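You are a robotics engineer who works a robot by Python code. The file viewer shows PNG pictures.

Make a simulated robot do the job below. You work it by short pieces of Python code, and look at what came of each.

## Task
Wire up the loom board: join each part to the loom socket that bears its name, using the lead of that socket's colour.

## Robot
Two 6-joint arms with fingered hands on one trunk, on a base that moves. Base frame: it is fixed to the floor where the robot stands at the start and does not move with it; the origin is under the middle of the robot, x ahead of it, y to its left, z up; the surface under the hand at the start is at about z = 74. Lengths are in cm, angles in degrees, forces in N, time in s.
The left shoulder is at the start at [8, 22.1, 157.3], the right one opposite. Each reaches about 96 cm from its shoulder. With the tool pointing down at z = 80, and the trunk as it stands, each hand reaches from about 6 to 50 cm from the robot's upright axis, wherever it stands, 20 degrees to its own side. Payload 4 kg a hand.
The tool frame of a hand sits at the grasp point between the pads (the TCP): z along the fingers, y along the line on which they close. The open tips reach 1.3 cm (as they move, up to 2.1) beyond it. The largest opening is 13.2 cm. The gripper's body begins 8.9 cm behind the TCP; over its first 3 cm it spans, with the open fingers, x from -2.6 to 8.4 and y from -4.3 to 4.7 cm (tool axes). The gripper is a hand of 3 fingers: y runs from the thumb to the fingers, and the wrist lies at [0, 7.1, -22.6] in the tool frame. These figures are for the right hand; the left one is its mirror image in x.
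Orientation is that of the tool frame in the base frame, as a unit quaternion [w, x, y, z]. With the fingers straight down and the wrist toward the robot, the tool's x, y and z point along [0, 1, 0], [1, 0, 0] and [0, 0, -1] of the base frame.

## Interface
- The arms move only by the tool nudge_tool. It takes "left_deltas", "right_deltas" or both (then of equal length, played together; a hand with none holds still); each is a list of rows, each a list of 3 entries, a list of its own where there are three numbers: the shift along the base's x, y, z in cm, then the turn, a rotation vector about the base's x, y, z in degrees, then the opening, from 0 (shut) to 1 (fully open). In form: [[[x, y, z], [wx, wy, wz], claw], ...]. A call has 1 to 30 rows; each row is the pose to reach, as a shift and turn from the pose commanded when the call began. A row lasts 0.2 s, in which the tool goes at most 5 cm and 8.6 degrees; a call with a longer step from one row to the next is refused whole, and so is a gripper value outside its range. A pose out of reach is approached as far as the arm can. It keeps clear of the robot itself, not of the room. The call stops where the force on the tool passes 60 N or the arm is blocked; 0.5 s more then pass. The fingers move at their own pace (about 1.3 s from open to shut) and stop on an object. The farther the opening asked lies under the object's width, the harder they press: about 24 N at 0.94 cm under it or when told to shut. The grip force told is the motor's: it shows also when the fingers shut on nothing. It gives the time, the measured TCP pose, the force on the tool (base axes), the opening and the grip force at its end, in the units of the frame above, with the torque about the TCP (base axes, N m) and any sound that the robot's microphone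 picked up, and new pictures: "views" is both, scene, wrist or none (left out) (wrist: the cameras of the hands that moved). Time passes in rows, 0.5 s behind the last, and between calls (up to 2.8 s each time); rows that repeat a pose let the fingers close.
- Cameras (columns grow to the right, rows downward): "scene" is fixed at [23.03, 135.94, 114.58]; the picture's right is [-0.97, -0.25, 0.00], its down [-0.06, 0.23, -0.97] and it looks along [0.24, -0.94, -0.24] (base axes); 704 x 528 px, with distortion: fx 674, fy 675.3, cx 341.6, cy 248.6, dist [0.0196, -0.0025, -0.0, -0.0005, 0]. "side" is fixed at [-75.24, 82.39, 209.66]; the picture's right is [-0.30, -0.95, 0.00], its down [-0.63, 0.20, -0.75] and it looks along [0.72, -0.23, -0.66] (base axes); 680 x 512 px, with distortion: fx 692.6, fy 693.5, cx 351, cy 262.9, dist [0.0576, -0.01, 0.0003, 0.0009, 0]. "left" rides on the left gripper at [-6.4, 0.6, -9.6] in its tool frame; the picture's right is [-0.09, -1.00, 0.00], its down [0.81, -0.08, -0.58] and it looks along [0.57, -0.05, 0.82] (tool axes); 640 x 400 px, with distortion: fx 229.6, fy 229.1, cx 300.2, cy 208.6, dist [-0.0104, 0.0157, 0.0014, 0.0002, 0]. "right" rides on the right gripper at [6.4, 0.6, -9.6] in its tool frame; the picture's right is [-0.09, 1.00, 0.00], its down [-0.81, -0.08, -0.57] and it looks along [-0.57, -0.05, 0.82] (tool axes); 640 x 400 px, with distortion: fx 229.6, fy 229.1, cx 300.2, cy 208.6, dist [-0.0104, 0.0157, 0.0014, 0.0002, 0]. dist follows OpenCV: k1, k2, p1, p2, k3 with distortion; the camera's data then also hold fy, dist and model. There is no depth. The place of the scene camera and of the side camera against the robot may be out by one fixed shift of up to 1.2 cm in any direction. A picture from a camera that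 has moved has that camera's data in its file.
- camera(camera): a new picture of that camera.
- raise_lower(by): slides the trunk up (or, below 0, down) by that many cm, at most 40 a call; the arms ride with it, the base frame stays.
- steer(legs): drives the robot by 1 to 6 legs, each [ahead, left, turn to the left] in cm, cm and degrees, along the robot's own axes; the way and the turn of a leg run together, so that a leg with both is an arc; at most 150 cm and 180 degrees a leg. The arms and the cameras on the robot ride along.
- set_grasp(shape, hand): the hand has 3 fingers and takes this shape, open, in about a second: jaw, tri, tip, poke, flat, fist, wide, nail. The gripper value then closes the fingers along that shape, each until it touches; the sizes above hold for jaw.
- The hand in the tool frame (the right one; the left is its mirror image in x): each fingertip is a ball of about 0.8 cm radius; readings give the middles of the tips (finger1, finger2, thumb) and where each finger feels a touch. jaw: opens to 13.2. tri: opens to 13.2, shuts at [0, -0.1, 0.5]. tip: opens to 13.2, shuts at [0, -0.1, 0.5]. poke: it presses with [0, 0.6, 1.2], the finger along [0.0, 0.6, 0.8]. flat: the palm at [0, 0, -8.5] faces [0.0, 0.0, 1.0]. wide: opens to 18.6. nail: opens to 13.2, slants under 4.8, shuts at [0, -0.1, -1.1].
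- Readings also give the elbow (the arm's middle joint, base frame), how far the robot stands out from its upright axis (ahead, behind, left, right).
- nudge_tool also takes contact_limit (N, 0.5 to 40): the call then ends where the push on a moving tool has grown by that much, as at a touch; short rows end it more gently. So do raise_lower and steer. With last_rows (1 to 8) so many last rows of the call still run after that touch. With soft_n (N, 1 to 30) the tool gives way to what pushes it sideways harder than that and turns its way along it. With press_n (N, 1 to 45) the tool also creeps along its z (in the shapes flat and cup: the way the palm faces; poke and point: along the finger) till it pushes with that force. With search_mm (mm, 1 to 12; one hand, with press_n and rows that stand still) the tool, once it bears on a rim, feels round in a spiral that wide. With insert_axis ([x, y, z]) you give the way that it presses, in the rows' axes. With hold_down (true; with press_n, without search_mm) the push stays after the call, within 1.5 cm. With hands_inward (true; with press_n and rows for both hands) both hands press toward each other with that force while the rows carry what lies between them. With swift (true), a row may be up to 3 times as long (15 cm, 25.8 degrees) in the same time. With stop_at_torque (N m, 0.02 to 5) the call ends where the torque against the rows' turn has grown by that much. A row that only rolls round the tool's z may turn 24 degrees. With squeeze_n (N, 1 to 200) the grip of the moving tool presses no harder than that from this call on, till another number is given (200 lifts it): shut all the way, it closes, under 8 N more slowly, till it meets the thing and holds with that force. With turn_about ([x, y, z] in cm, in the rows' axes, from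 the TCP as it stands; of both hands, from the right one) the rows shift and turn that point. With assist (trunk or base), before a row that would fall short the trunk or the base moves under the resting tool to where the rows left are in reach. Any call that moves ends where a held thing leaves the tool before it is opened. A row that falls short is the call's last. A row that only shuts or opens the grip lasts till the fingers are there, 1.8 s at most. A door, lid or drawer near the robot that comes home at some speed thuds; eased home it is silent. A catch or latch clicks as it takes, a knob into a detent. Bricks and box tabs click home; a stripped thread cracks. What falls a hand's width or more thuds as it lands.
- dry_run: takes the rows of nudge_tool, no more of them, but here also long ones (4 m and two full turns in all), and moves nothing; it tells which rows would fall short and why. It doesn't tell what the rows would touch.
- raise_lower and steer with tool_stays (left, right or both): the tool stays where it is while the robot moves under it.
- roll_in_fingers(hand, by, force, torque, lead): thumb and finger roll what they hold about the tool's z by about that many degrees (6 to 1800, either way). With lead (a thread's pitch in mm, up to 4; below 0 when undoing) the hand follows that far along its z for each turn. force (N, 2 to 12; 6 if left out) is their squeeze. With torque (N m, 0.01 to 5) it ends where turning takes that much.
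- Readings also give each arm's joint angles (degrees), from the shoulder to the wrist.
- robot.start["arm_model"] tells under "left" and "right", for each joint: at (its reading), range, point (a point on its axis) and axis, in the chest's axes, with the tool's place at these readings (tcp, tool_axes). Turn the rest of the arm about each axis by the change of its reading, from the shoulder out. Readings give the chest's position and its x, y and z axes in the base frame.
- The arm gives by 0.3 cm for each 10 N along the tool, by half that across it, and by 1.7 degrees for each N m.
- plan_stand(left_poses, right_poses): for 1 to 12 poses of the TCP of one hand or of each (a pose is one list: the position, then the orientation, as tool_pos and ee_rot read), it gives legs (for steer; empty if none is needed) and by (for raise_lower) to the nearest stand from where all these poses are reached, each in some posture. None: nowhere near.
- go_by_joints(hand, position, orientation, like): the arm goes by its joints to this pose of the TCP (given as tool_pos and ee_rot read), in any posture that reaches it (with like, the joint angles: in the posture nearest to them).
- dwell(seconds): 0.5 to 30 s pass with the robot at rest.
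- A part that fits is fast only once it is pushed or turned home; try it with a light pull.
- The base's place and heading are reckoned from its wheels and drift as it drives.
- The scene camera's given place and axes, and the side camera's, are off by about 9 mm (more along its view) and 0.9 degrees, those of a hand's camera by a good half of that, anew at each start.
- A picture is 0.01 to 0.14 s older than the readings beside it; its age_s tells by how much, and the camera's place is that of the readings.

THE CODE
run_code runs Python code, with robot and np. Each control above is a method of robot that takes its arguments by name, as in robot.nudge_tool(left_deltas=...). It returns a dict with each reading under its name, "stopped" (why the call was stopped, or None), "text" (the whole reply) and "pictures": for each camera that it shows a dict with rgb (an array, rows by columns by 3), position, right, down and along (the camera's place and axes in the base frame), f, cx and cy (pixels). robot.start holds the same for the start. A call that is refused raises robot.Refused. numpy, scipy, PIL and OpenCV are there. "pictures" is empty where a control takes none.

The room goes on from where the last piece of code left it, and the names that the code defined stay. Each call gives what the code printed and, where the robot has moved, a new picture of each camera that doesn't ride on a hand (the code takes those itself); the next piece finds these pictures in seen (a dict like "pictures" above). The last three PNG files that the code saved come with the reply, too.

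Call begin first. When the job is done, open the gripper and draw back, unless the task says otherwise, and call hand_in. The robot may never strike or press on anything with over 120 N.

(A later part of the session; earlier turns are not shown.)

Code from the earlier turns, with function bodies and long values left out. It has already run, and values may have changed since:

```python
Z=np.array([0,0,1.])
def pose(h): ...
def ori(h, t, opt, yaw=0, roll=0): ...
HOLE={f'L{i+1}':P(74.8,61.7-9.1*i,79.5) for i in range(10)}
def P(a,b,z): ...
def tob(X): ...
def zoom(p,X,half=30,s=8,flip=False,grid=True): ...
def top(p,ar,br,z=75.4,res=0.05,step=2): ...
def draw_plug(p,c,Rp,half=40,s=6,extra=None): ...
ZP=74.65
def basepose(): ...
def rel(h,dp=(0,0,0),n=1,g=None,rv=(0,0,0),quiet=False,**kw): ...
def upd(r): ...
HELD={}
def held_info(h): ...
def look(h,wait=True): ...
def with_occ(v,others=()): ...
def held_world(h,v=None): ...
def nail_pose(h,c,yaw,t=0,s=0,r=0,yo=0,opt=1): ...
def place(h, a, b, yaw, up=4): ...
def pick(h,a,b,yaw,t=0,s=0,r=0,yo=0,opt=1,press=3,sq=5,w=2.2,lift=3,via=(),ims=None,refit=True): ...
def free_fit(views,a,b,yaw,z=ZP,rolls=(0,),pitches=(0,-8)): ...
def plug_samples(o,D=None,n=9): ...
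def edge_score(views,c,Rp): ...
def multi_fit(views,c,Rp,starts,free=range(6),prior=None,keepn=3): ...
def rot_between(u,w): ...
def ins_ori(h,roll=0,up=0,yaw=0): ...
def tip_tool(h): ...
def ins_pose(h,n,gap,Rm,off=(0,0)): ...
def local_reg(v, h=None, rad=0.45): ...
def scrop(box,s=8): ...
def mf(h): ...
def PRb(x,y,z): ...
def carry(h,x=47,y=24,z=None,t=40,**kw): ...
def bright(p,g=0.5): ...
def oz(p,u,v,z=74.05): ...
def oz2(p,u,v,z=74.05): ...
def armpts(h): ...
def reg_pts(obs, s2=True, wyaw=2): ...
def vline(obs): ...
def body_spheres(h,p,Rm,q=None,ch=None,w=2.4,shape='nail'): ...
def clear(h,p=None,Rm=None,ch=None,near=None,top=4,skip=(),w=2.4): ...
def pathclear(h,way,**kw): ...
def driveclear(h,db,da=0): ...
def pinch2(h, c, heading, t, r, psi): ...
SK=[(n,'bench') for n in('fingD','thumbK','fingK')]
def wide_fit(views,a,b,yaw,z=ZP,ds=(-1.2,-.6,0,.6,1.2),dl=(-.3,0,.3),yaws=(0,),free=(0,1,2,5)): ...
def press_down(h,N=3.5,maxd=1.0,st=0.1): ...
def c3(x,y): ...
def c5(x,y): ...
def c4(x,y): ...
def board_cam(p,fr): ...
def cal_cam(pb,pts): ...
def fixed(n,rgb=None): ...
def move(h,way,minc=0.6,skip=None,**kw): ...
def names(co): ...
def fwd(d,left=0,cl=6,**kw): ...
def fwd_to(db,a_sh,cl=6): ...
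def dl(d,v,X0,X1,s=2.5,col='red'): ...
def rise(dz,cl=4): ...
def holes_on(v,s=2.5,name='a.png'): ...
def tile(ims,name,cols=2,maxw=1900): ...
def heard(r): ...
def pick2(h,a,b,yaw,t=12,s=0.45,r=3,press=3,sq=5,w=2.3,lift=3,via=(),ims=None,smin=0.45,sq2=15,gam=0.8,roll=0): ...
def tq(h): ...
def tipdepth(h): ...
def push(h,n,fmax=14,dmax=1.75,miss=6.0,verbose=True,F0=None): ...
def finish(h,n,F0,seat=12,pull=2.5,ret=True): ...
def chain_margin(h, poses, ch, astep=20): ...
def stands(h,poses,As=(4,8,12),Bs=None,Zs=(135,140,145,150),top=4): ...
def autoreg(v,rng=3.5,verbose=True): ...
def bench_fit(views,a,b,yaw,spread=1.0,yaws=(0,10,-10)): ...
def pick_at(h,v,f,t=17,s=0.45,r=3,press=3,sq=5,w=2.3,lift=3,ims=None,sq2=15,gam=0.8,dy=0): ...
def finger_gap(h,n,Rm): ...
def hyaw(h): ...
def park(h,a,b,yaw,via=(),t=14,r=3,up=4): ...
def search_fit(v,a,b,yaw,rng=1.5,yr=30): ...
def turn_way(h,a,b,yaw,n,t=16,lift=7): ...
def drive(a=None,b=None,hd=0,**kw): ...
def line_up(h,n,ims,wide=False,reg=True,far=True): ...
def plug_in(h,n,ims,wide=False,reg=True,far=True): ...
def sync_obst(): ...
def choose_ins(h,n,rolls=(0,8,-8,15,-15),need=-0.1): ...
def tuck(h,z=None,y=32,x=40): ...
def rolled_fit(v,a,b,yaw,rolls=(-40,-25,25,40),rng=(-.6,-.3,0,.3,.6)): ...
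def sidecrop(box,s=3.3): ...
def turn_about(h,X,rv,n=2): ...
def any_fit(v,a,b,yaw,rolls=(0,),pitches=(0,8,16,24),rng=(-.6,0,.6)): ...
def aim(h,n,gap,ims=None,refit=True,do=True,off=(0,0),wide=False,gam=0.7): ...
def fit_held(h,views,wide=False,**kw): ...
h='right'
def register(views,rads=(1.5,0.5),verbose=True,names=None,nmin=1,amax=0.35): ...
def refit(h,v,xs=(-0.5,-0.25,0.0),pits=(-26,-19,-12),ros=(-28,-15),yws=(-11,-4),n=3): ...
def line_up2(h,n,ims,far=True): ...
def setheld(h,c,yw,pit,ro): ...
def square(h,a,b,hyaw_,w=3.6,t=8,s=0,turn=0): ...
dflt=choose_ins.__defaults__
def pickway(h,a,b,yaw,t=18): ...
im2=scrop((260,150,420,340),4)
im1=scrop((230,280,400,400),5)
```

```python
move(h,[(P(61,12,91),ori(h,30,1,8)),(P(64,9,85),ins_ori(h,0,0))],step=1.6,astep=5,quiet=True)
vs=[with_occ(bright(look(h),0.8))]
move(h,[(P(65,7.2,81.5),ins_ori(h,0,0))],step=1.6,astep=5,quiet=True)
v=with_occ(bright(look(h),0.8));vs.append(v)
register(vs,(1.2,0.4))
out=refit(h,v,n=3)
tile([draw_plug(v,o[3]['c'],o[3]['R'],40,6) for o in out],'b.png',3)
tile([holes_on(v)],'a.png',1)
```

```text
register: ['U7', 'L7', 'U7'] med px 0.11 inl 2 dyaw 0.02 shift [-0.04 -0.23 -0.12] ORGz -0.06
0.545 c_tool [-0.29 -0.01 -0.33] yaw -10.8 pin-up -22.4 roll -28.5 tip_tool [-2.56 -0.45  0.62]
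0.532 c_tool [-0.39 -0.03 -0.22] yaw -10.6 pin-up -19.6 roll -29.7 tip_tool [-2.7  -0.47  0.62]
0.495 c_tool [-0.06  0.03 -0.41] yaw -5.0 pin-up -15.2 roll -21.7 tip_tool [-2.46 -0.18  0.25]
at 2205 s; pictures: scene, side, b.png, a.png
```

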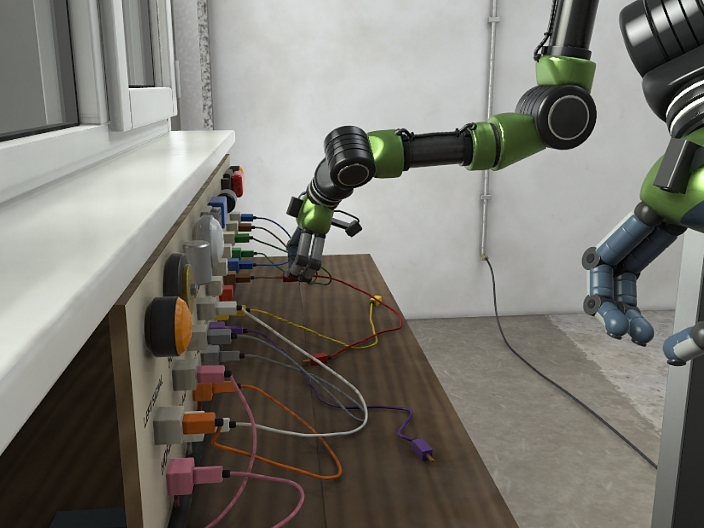

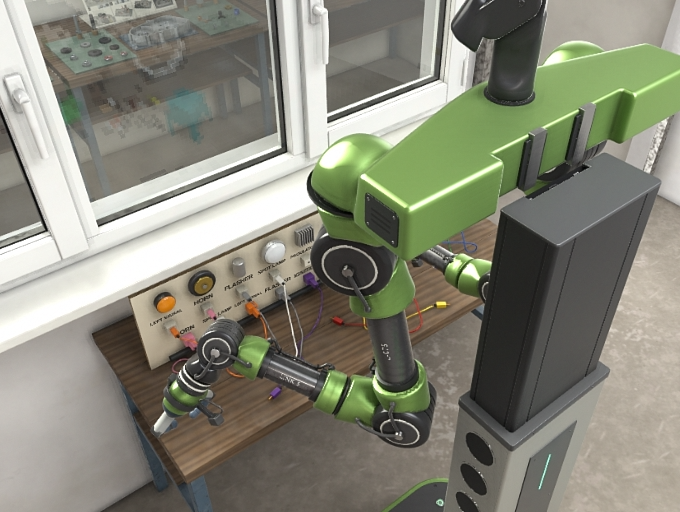

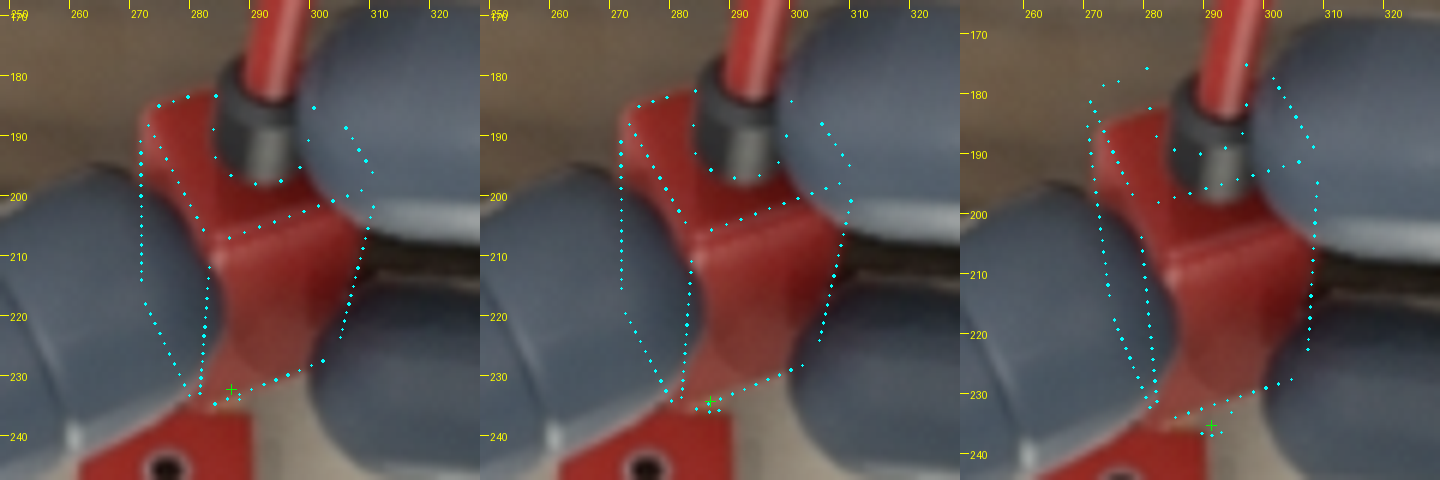

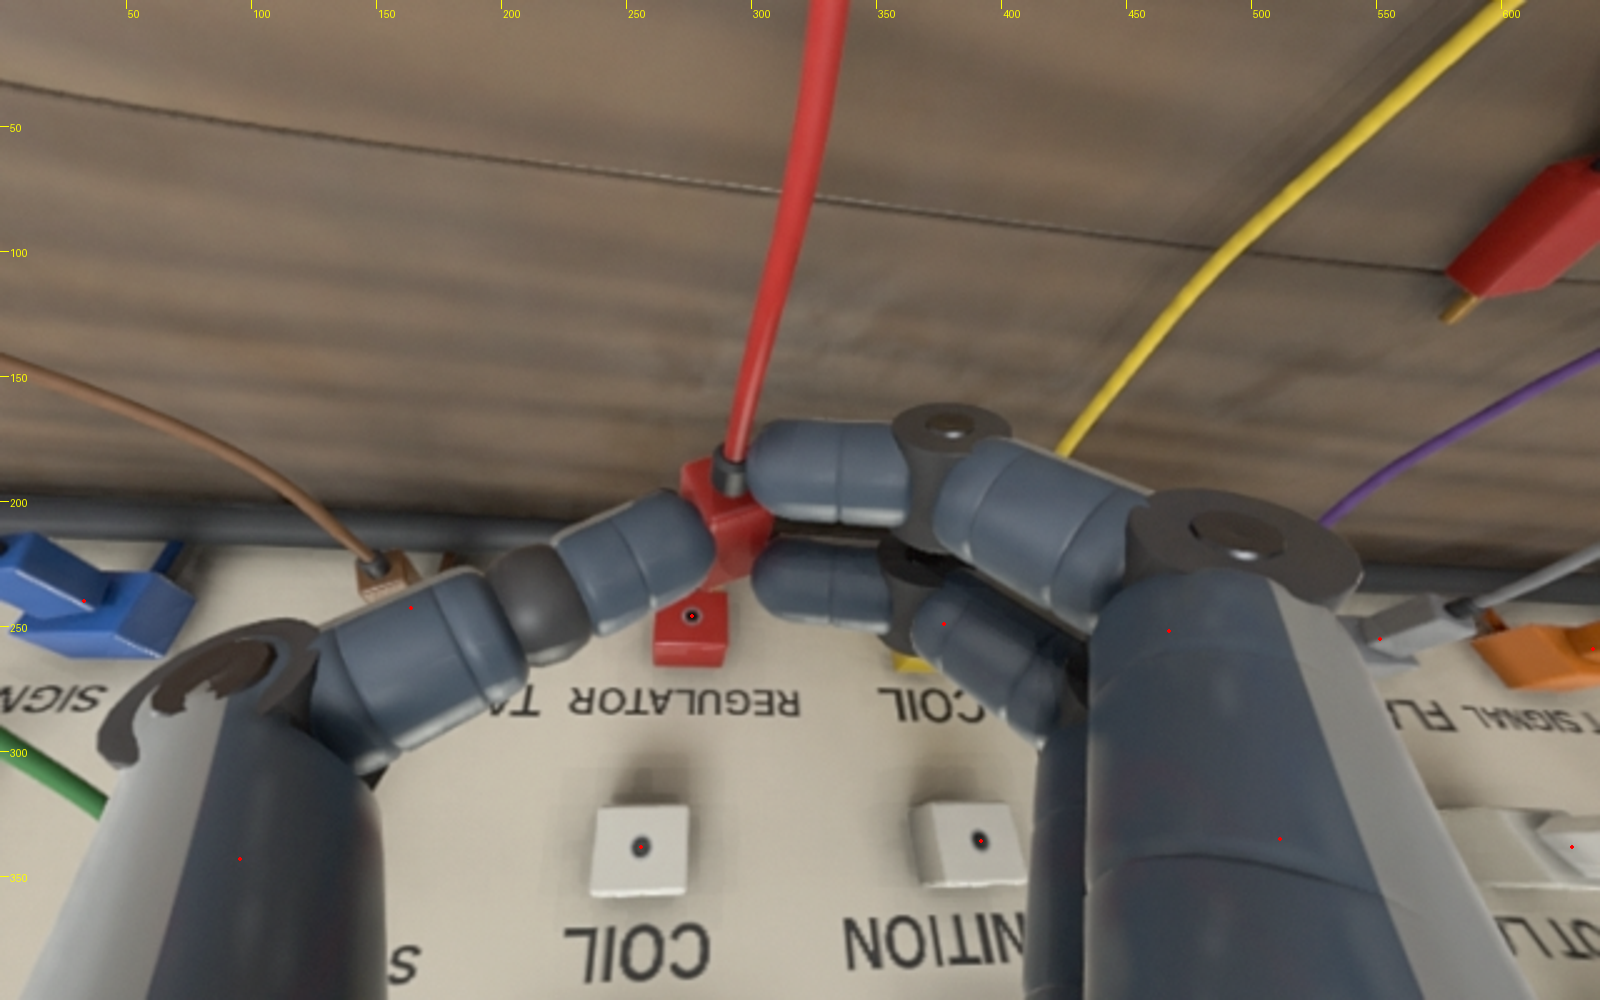

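```python
setheld(h,(-0.27,-0.01,-0.39),-11.5,-21.8,-27)
ims=[]
try:
    e=line_up2(h,'L7',ims)
    if np.abs(e[1:]).max()<0.25:
        res,F0=push(h,'L7',fmax=16);print(res)
        if res=='home': finish(h,'L7',F0)
    ims.append(zoom(bright(look(h),0.8),HOLE['L7'],55,5))
finally: tile(ims,'a.png',3)
```

```text
c_tool [-0.27 -0.01 -0.39] yaw -11.5 pin-up -21.8 roll -27.0 tip_tool [-2.54 -0.47  0.54]
  ins: clear 1.2 up 0.0 roll 0 margin 47 finger 0.09
  holes ['L7'] shift [-0.01  0.08 -0.03] res 0.1
  hole-tip [2.99 0.06 0.07] plug ypr [  0.12  -0.27 -22.6 ]
  holes ['L7'] shift [ 0.01  0.21 -0.02] res 0.1
  hole-tip [ 1.79 -0.08  0.  ] plug ypr [  0.11  -0.2  -22.56]
d -0.46 F [ 0.1 -0.   0.1] T [-0.01  0.03  0.04] 
d -0.20 F [0.  0.2 0.1] T [-0.05 -0.05 -0.01] 
d 0.09 F [0.  0.1 0.3] T [-0.02 -0.04 -0.01] 
d 0.14 F [-1.6  0.4  0.4] T [-0.01 -0.01  0.05] 
d 0.32 F [-2.4 -0.5  0.1] T [-0.03 -0.02  0.04] 
d 0.36 F [-3.8 -0.1 -0.2] T [-0.01 -0.03  0.02] 
d 0.48 F [-4.2 -0.3  1.2] T [-0.03 -0.04  0.04] 
d 0.56 F [-6.3 -0.1  0.2] T [ 0.   -0.03  0.03] 
d 0.73 F [-7.3  0.4  0. ] T [-0.07 -0.03  0.03] 
d 0.74 F [-9.4  0.6  1. ] T [-0.01 -0.07  0.03] 
d 0.79 F [-10.4   1.3   1.4] T [-0.04 -0.13  0.06] 
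d 1.16 F [-8.1 -0.4  1.5] T [ 0.02 -0.08  0.04] heard: snap
home
  seat d 1.22 F [-12.3   1.2   3.4]; pull d 1.14 F [ 3.1 -0.7  1.3]
at 2235 s; pictures: scene, side, a.png
```

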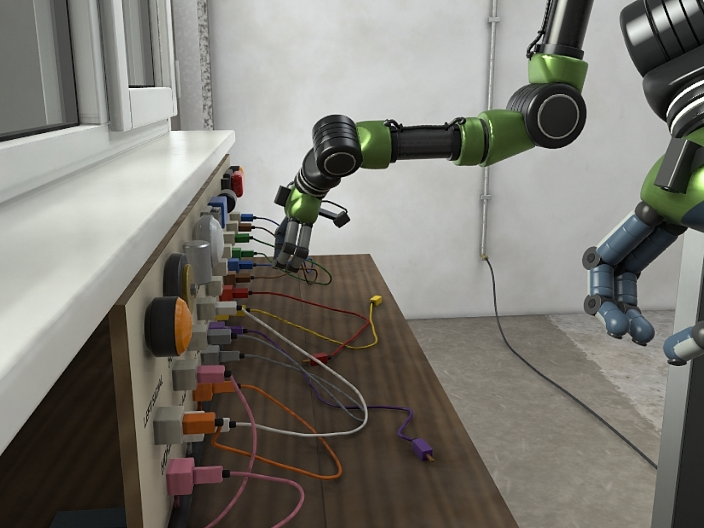

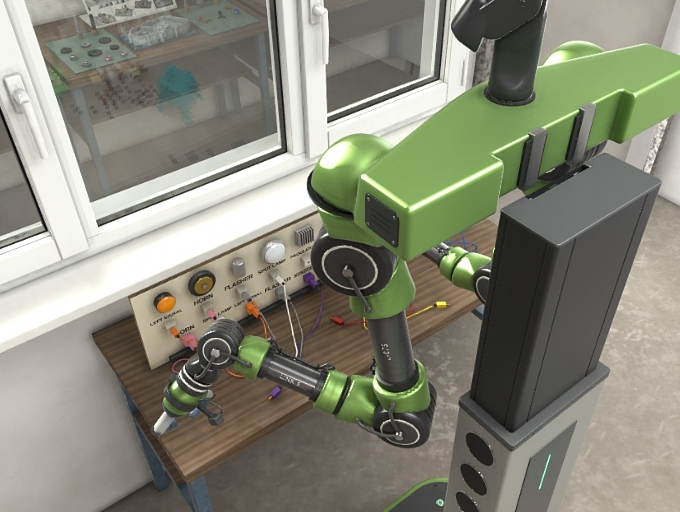

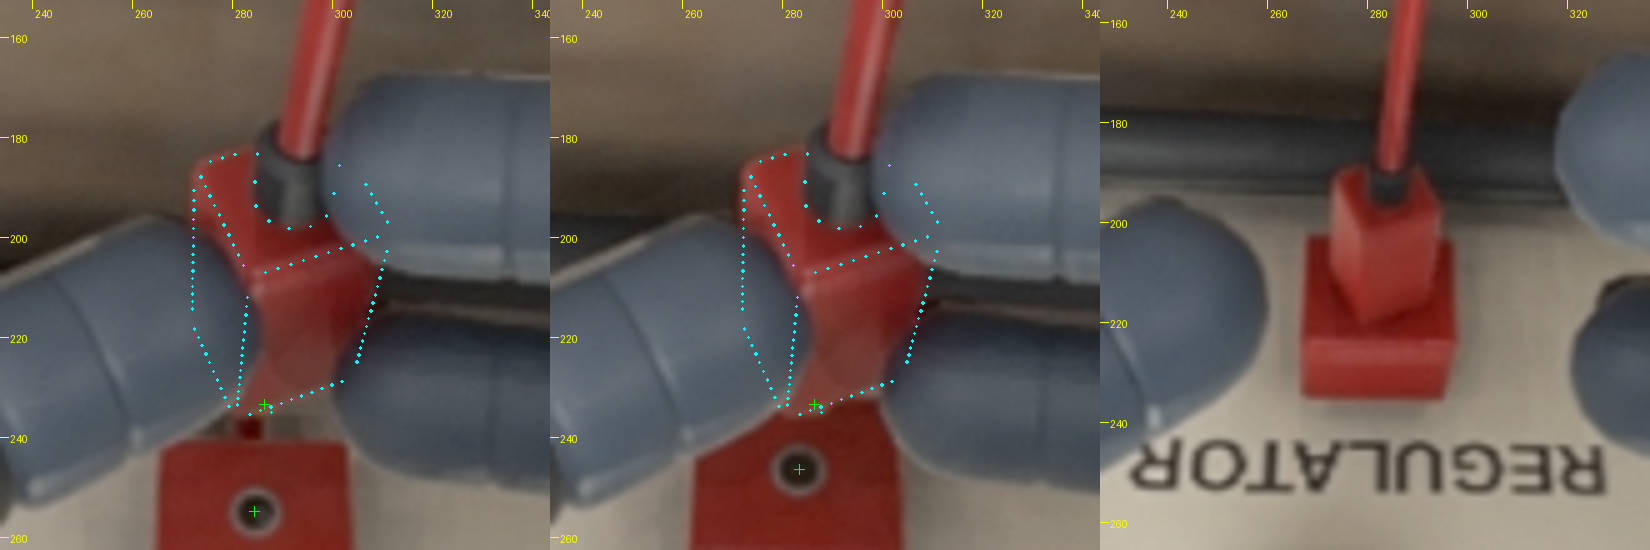

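```python
sync_obst()
print(stands(h,turn_way(h,61,26,30,'U5',t=18),As=(10,),Bs=(25,31,36,41,46),Zs=(146,),top=6))
gp,gR=nail_pose(h,P(61,26,ZP),30,18,0.6,0)
move(h,[(P(61,12,87),ori(h,20,1,10)),(P(59,24,86),ori(h,18,1,25)),(gp+5*Z,gR)],step=2.5,quiet=True)
v=with_occ(bright(look(h),0.7));f=search_fit(v,61,26,30,rng=1.5,yr=20)
tile([draw_plug(v,f['c'],f['R'],60,5),top(v,(52,72),(14,38),74.6,0.035,2)],'a.png',2)
```

```text
[(23.4, 10, 46.0, 146), (18.9, 10, 41.0, 146), (15.0, 10, 36.0, 146), (11.8, 10, 31.0, 146), (9.2, 10, 25.0, 146)]
  found [61.74 26.47 74.65] 17.8 s 0.837
at 2238 s; pictures: scene, side, a.png
```

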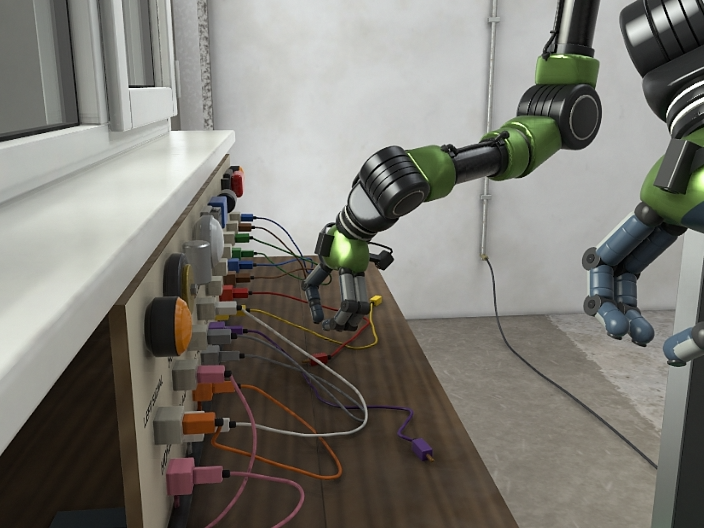

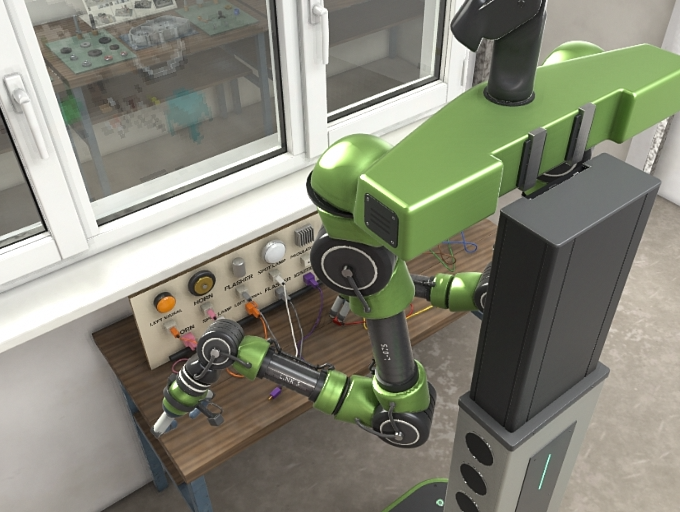

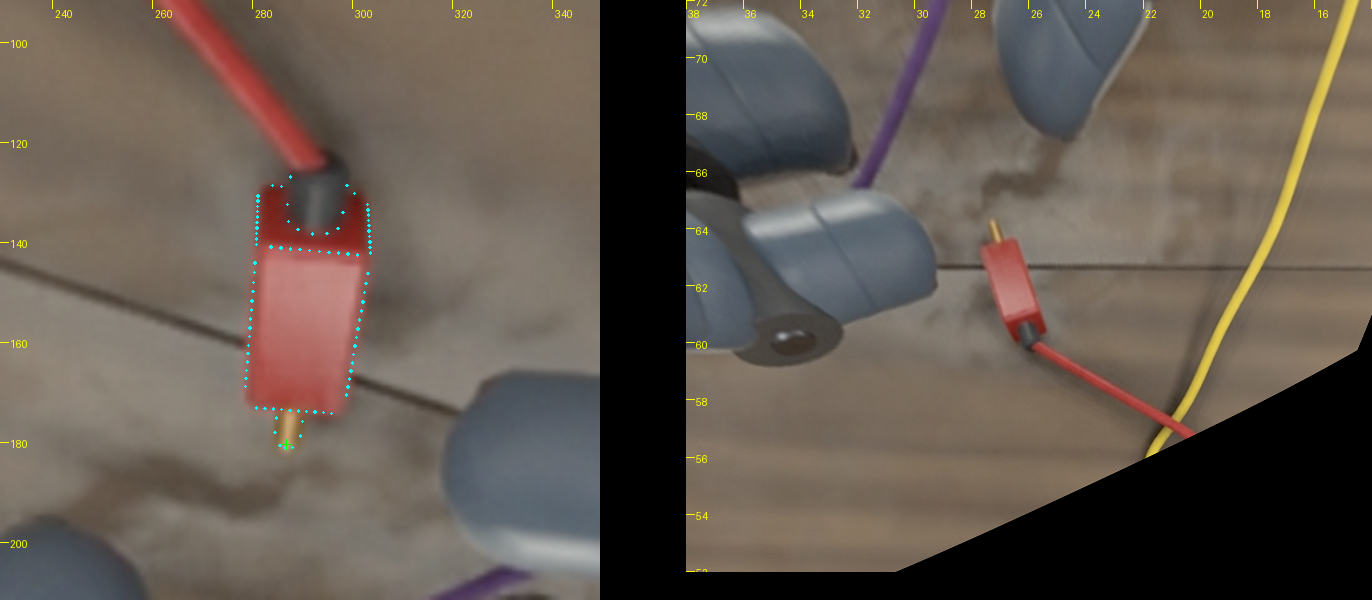

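```python
ims=[]
try:
    f=pick2(h,61.74,26.47,18,t=18,s=0.6,r=0,ims=ims,smin=0.55)
    move(h,[(P(61,26,84),ori(h,21,1,14)),(P(64,26,88.7),ins_ori(h,0,0))],step=1.6,astep=5,quiet=True)
    v=with_occ(bright(look(h),0.8));out=refit(h,v,n=2);ims+=[draw_plug(v,o[3]['c'],o[3]['R'],40,5) for o in out]
    Rm=choose_ins(h,'U5')
finally: tile(ims,'a.png',4)
```

```text
bench fit [61.77 26.57 74.65] 17.4 s 0.757
  z plan 74.20 74.29 74.16 74.11 w 1.02
  expect c_tool [-0.3  -0.03 -0.49] yaw -0.2 pin-up -17.7 roll -0.2 tip_tool [-2.68 -0.04  0.27]
   tips [[1.16, 1.23, -1.14], [-1.22, 1.2, -1.11], [-0.02, -1.32, -1.27]] touch [[0.77, 0.72, -1.05], [-0.96, 0.54, -0.89], [0.01, -0.57, -1.18]] w 0.86 gf 10.0
  held c_tool [-0.4  -0.01 -0.33] yaw -4.4 pin-up -16.4 roll -7.6 tip_tool [-2.79 -0.19  0.38] s 0.676
0.675 c_tool [-0.32 -0.02 -0.4 ] yaw -4.3 pin-up -18.7 roll -7.4 tip_tool [-2.68 -0.2   0.41]
0.577 c_tool [-0.25 -0.   -0.19] yaw -3.6 pin-up -29.8 roll -6.9 tip_tool [-2.42 -0.14  1.05]
  ins: clear -0.1 up 3.0 roll -8 margin 26 finger 0.04
at 2251 s; pictures: scene, side, a.png
```

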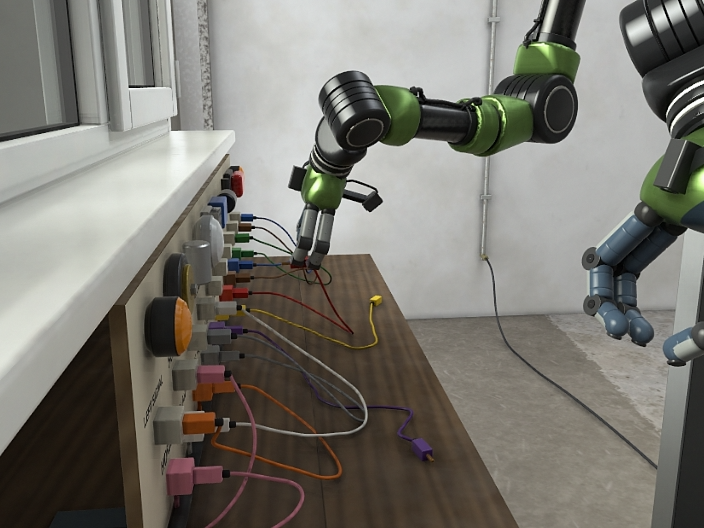

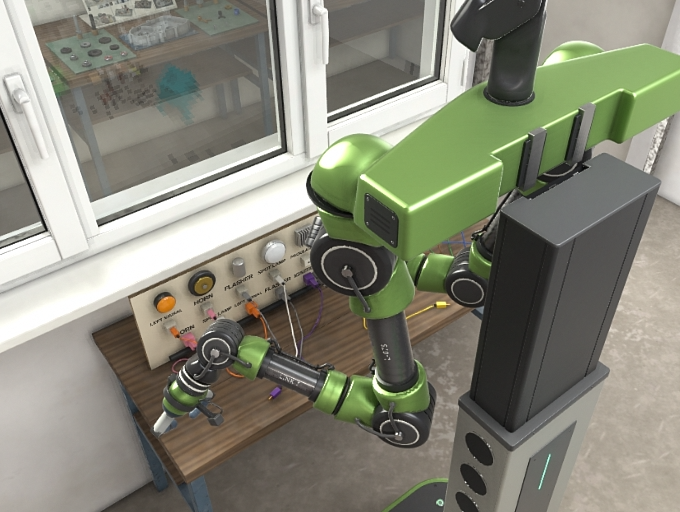

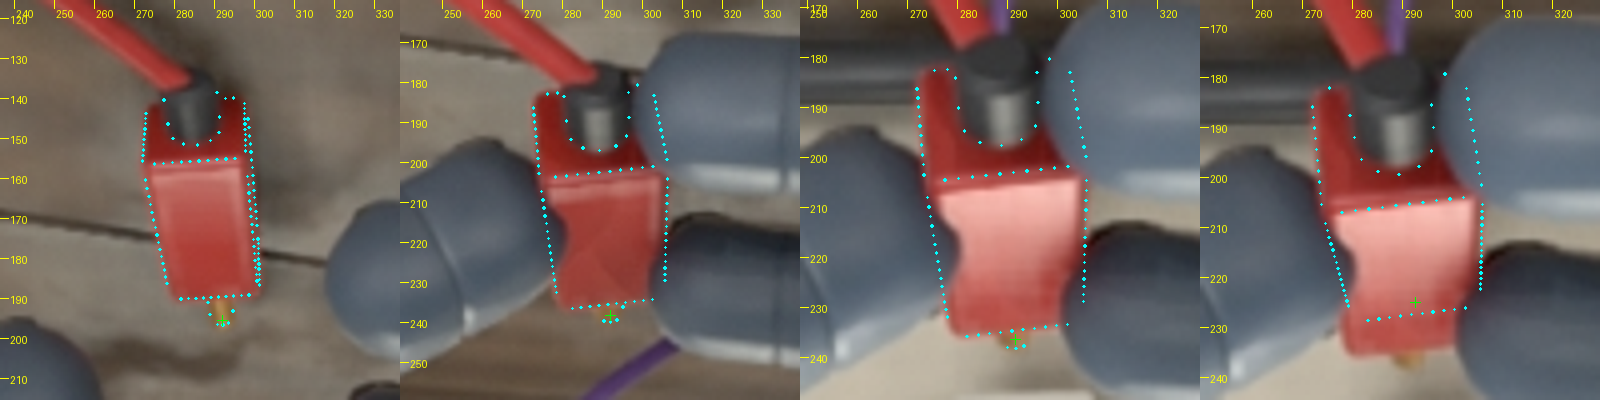

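```python
HELD[h]=out[0][2]
R_=ins_ori(h,0,0);p,_=ins_pose(h,'U5',-1.2,R_);print(clear(h,p,R_,skip=SK,top=6))
choose_ins.__defaults__=((0,),-0.45)
ims=[]
try:
    res,F0=plug_in(h,'U5',ims,reg=True)
finally:
    choose_ins.__defaults__=dflt;tile(ims,'a.png',3)
```

```text
[(('fingK', 'parts'), -0.4), (('thumbK', 'parts'), 0.2), (('prox', 'parts'), 0.2), (('fingD', 'socks'), 0.2), (('plate', 'parts'), 0.4), (('palm', 'parts'), 0.7)]
register: ['U5'] med px 0.0 inl 1 dyaw 0.0 shift [0.24 0.09 0.06] ORGz 0.0
  held c_tool [-0.28 -0.08 -0.33] yaw -6.9 pin-up -22.1 roll -12.3 tip_tool [-2.58 -0.36  0.61] s 0.597
  ins: clear -0.0 up 0.0 roll 0 margin 32 finger 0.04
  held c_tool [-0.18 -0.05 -0.46] yaw -7.8 pin-up -24.5 roll -16.9 tip_tool [-2.44 -0.36  0.58] s 0.587
  holes ['U5'] shift [ 0.   -0.09  0.02] res 0.1
  hole-tip [ 3.18 -0.06 -0.12] plug ypr [ -0.86  -2.35 -13.89]
  ins: clear 0.1 up 0.0 roll 0 margin 33 finger -0.04
  held c_tool [-0.46 -0.08 -0.09] yaw -5.7 pin-up -20.9 roll -12.7 tip_tool [-2.78 -0.31  0.81] s 0.612
  holes ['U5'] shift [-0.01 -0.1  -0.02] res 0.1
  hole-tip [ 2.25 -0.27  0.06] plug ypr [  1.91   3.71 -10.24]
  held c_tool [-0.4  -0.11 -0.16] yaw -7.5 pin-up -21.7 roll -15.4 tip_tool [-2.7  -0.41  0.77] s 0.59
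  holes ['U5'] shift [ 0.01 -0.01  0.03] res 0.0
  hole-tip [1.82 0.18 0.04] plug ypr [  0.38   3.04 -12.13]
   d 1.28 F [-8.8  2.2  1.7] T [ 0.01 -0.03  0.02] heard: snap
  U5 home
  seat d 1.39 F [-13.5   2.7   2.5]; pull d 1.17 F [3.6 0.9 0.7]
at 2286 s; pictures: scene, side, a.png
```

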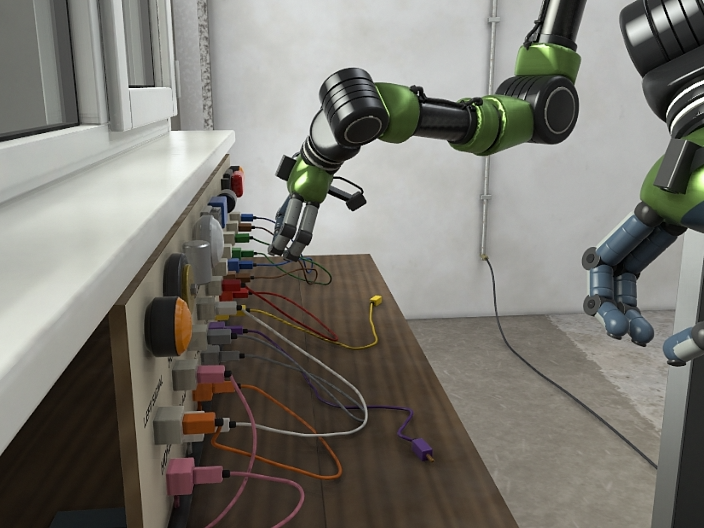

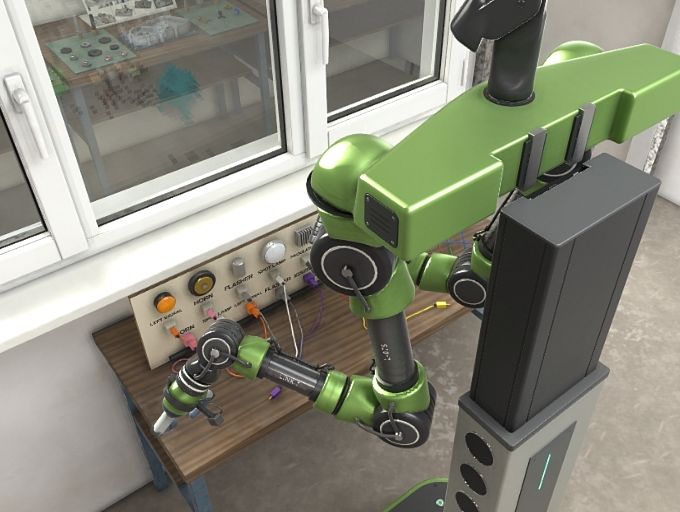

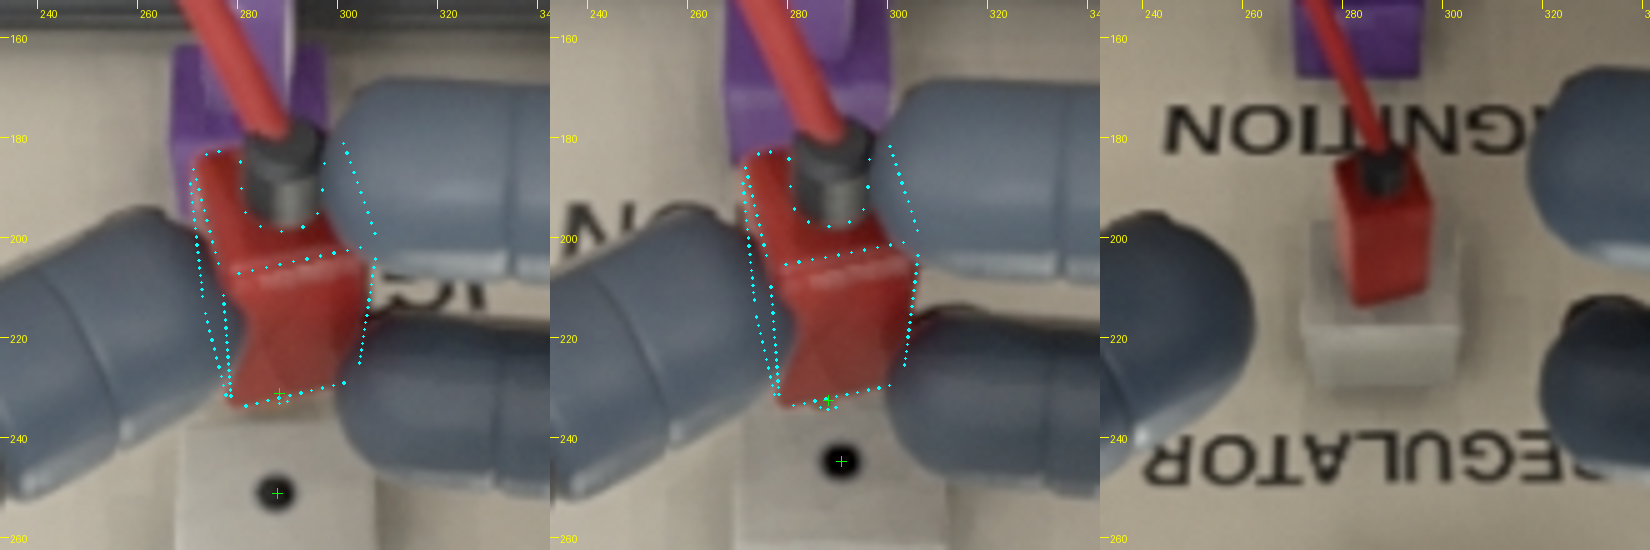

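```python
sync_obst()
move(h,[(P(58,24,94),ori(h,22,1,5)),(P(51,20,95),ori(h,20,1,15))],step=3,quiet=True)
drive(10,56,0);print(basepose(),tob(pose(h)[0]))
move(h,[(P(49,46,92),ori(h,18,1,15))],step=3,quiet=True)
v=with_occ(bright(look(h),0.7))
tile([top(v,(44,76),(20,64),74.6,0.035,2)],'a.png',1)
tile([scrop((220,290,470,490),5)],'b.png',1)
```

```text
base [10.  55.6  0.6] None
(np.float64(9.975488166882347), np.float64(56.26572457759309), np.float64(0.6205838697295043)) [51.55 44.54 95.07]
at 2292 s; pictures: scene, side, a.png, b.png
```

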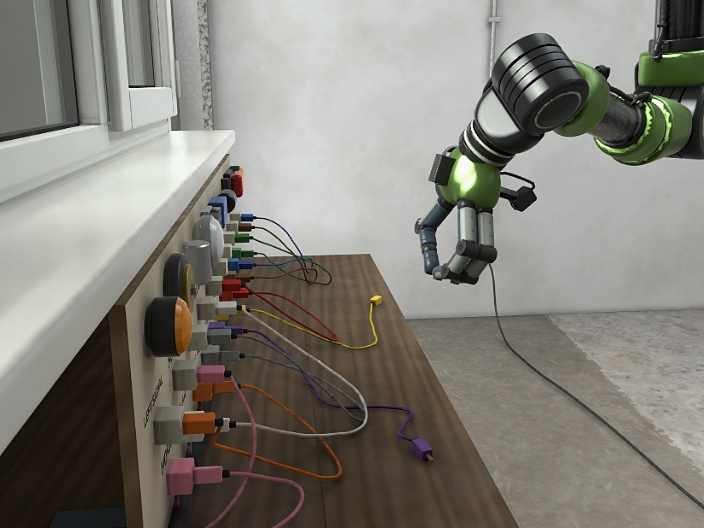

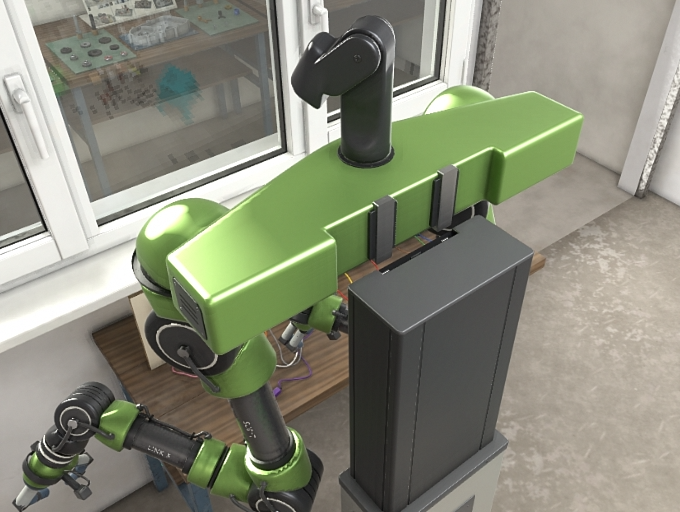

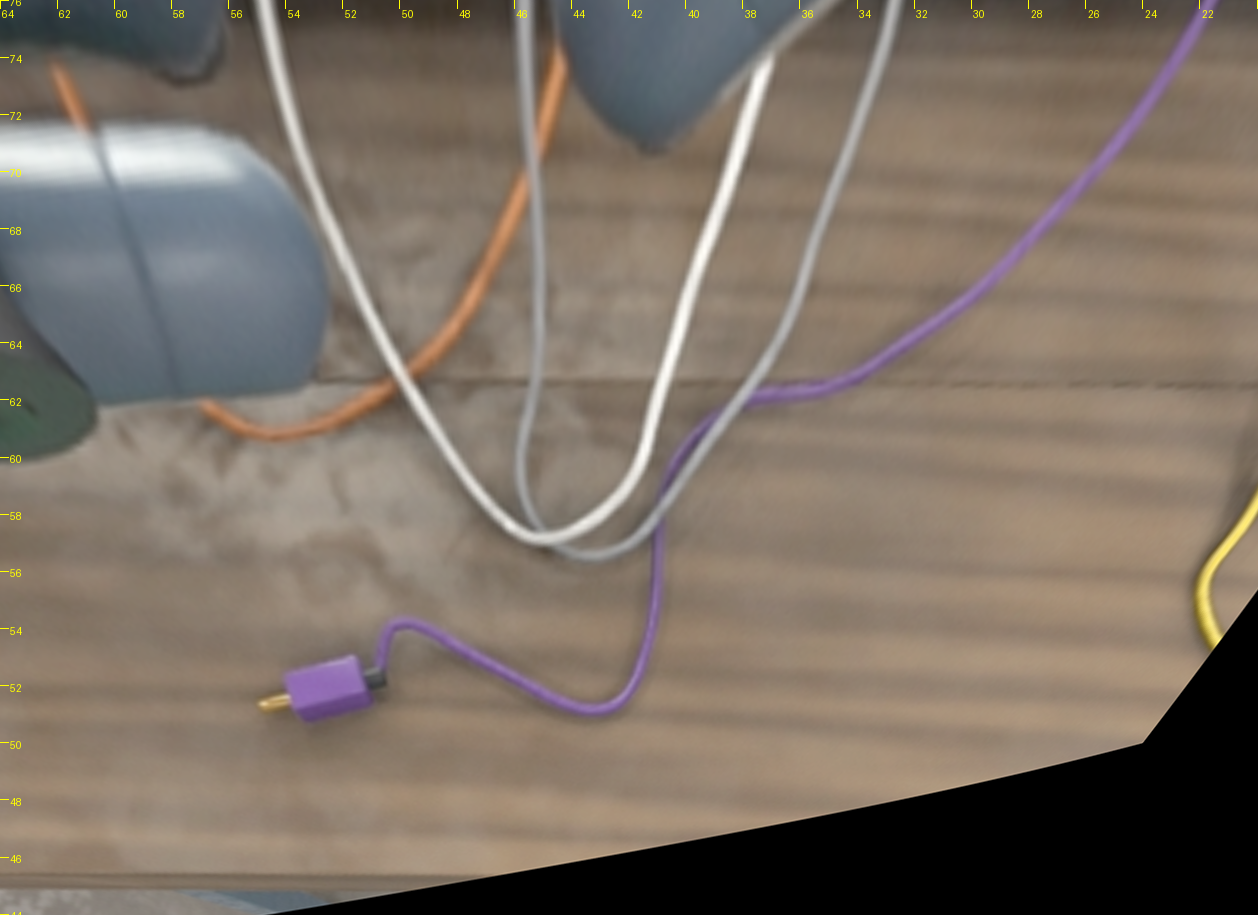

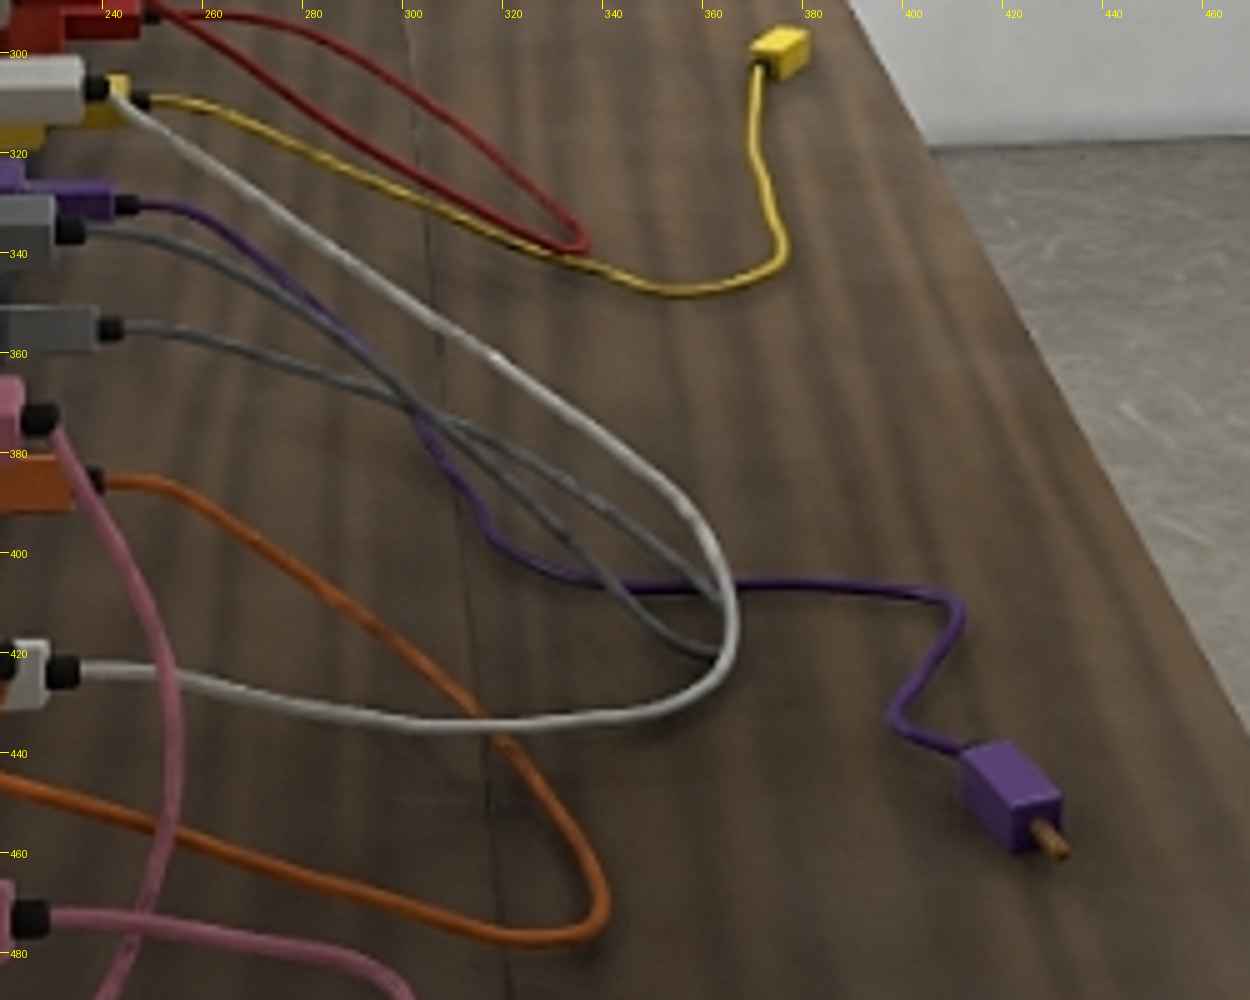

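```python
for yw in (85,95,103): print(yw,stands(h,pickway(h,51.9,52.5,yw),As=(10,),Bs=(36,41,46,51,56),Zs=(146,),top=5))
gp,gR=nail_pose(h,P(51.9,52.5,ZP),84,14,0.3,0)
move(h,[(P(50,50,86),ori(h,16,1,55)),(gp+4*Z,gR)],step=2.5,quiet=True)
v=with_occ(bright(look(h),0.7));f=search_fit(v,51.9,52.5,103,rng=0.9,yr=10);f2=rolled_fit(v,51.9,52.5,103)
tile([draw_plug(v,f['c'],f['R'],50,6),draw_plug(v,f2['c'],f2['R'],50,6)],'a.png',2)
```

```text
85 [(56.7, 10, 46.0, 146), (55.9, 10, 41.0, 146), (47.7, 10, 36.0, 146), (47.0, 10, 51.0, 146), (34.5, 10, 56.0, 146)]
95 [(48.0, 10, 36.0, 146), (47.4, 10, 41.0, 146), (38.0, 10, 46.0, 146), (26.5, 10, 51.0, 146), (12.0, 10, 56.0, 146)]
103 [(40.6, 10, 36.0, 146), (31.7, 10, 41.0, 146), (21.5, 10, 46.0, 146), (8.5, 10, 51.0, 146)]
  found [51.72 52.47 74.65] 104.2 s 0.766
  rolled fit [51.73 52.51 74.59] [104.27   0.28  -0.1 ] 0.756
at 2295 s; pictures: scene, side, a.png
```

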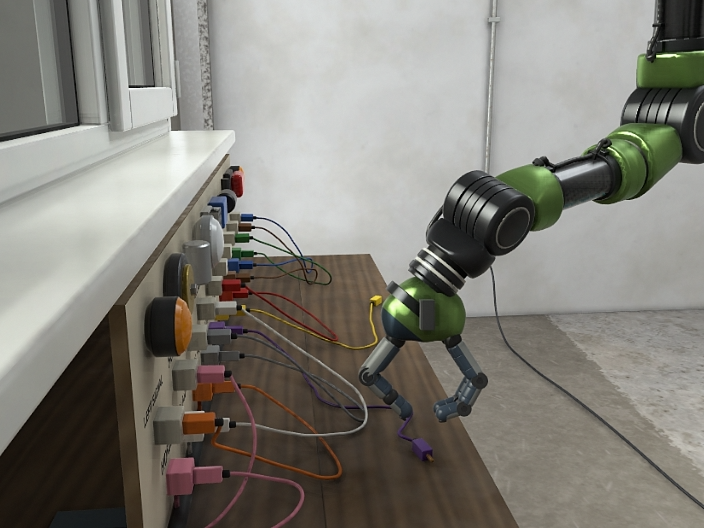

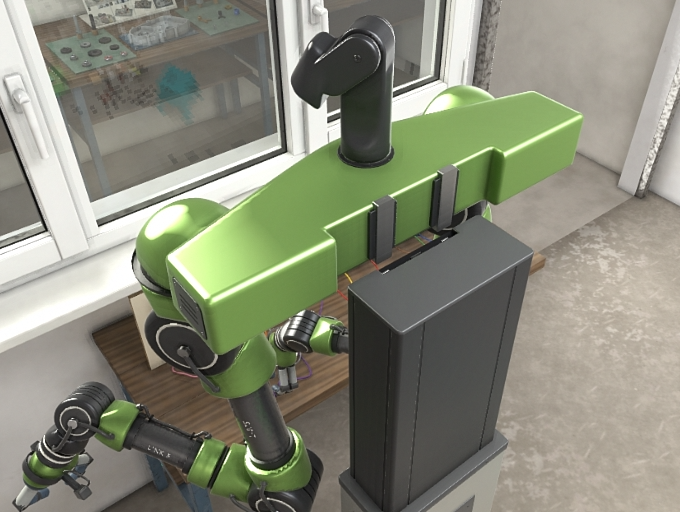

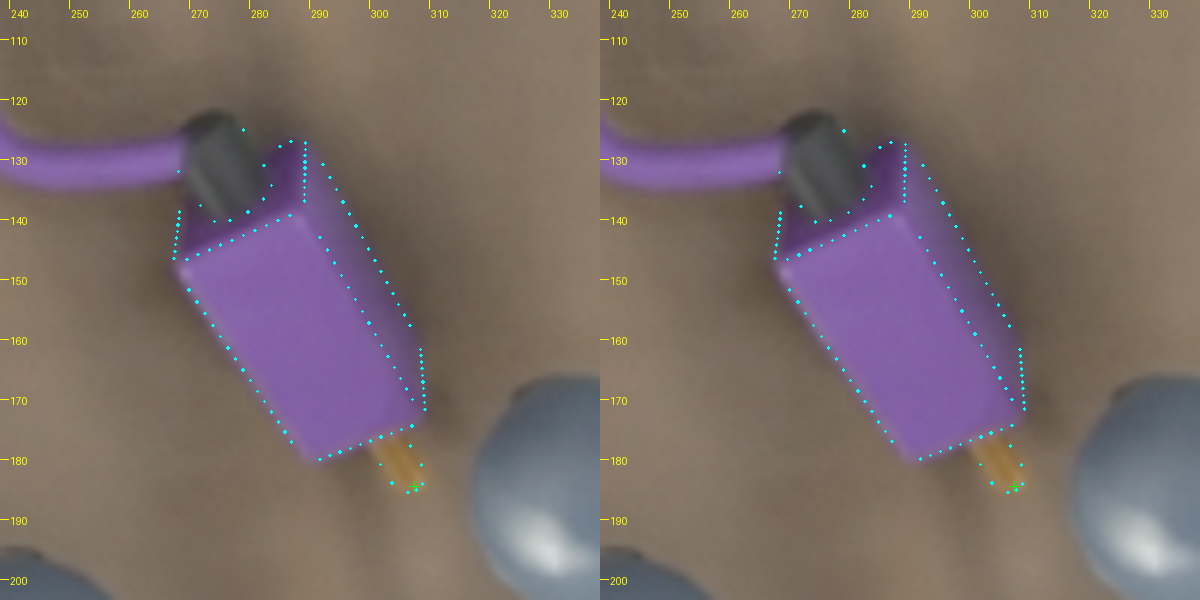

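```python
rel(h,(0,0,2),1,quiet=True)
drive(10,38,0,tool_stays='right');print(basepose(),tob(pose(h)[0]))
ims=[]
try: f=pick2(h,51.72,52.47,104,t=18,s=0.55,r=0,ims=ims,smin=0.55)
finally: tile(ims,'a.png',3)
```

```text
base [10.2 38.4  0.8] None
(np.float64(10.167038881540755), np.float64(37.952604158202696), np.float64(0.8205838697295036)) [51.66 52.56 80.15]
  bench fit [51.49 52.44 74.65] 104.4 s 0.718
  z plan 74.20 74.26 74.1 74.08 w 1.15
  expect c_tool [-0.28 -0.11 -0.31] yaw -0.2 pin-up -18.1 roll 0.2 tip_tool [-2.66 -0.12  0.47]
   tips [[1.22, 1.31, -1.22], [-1.15, 1.18, -1.03], [0.02, -1.19, -1.34]] touch [[0.99, 0.79, -1.28], [-0.98, 0.79, -0.86], [-0.04, -0.57, -1.19]] w 0.96 gf 10.3
  held c_tool [-0.26  0.05 -0.4 ] yaw -3.6 pin-up -17.8 roll -8.9 tip_tool [-2.63 -0.1   0.37] s 0.651
at 2310 s; pictures: scene, side, a.png
```

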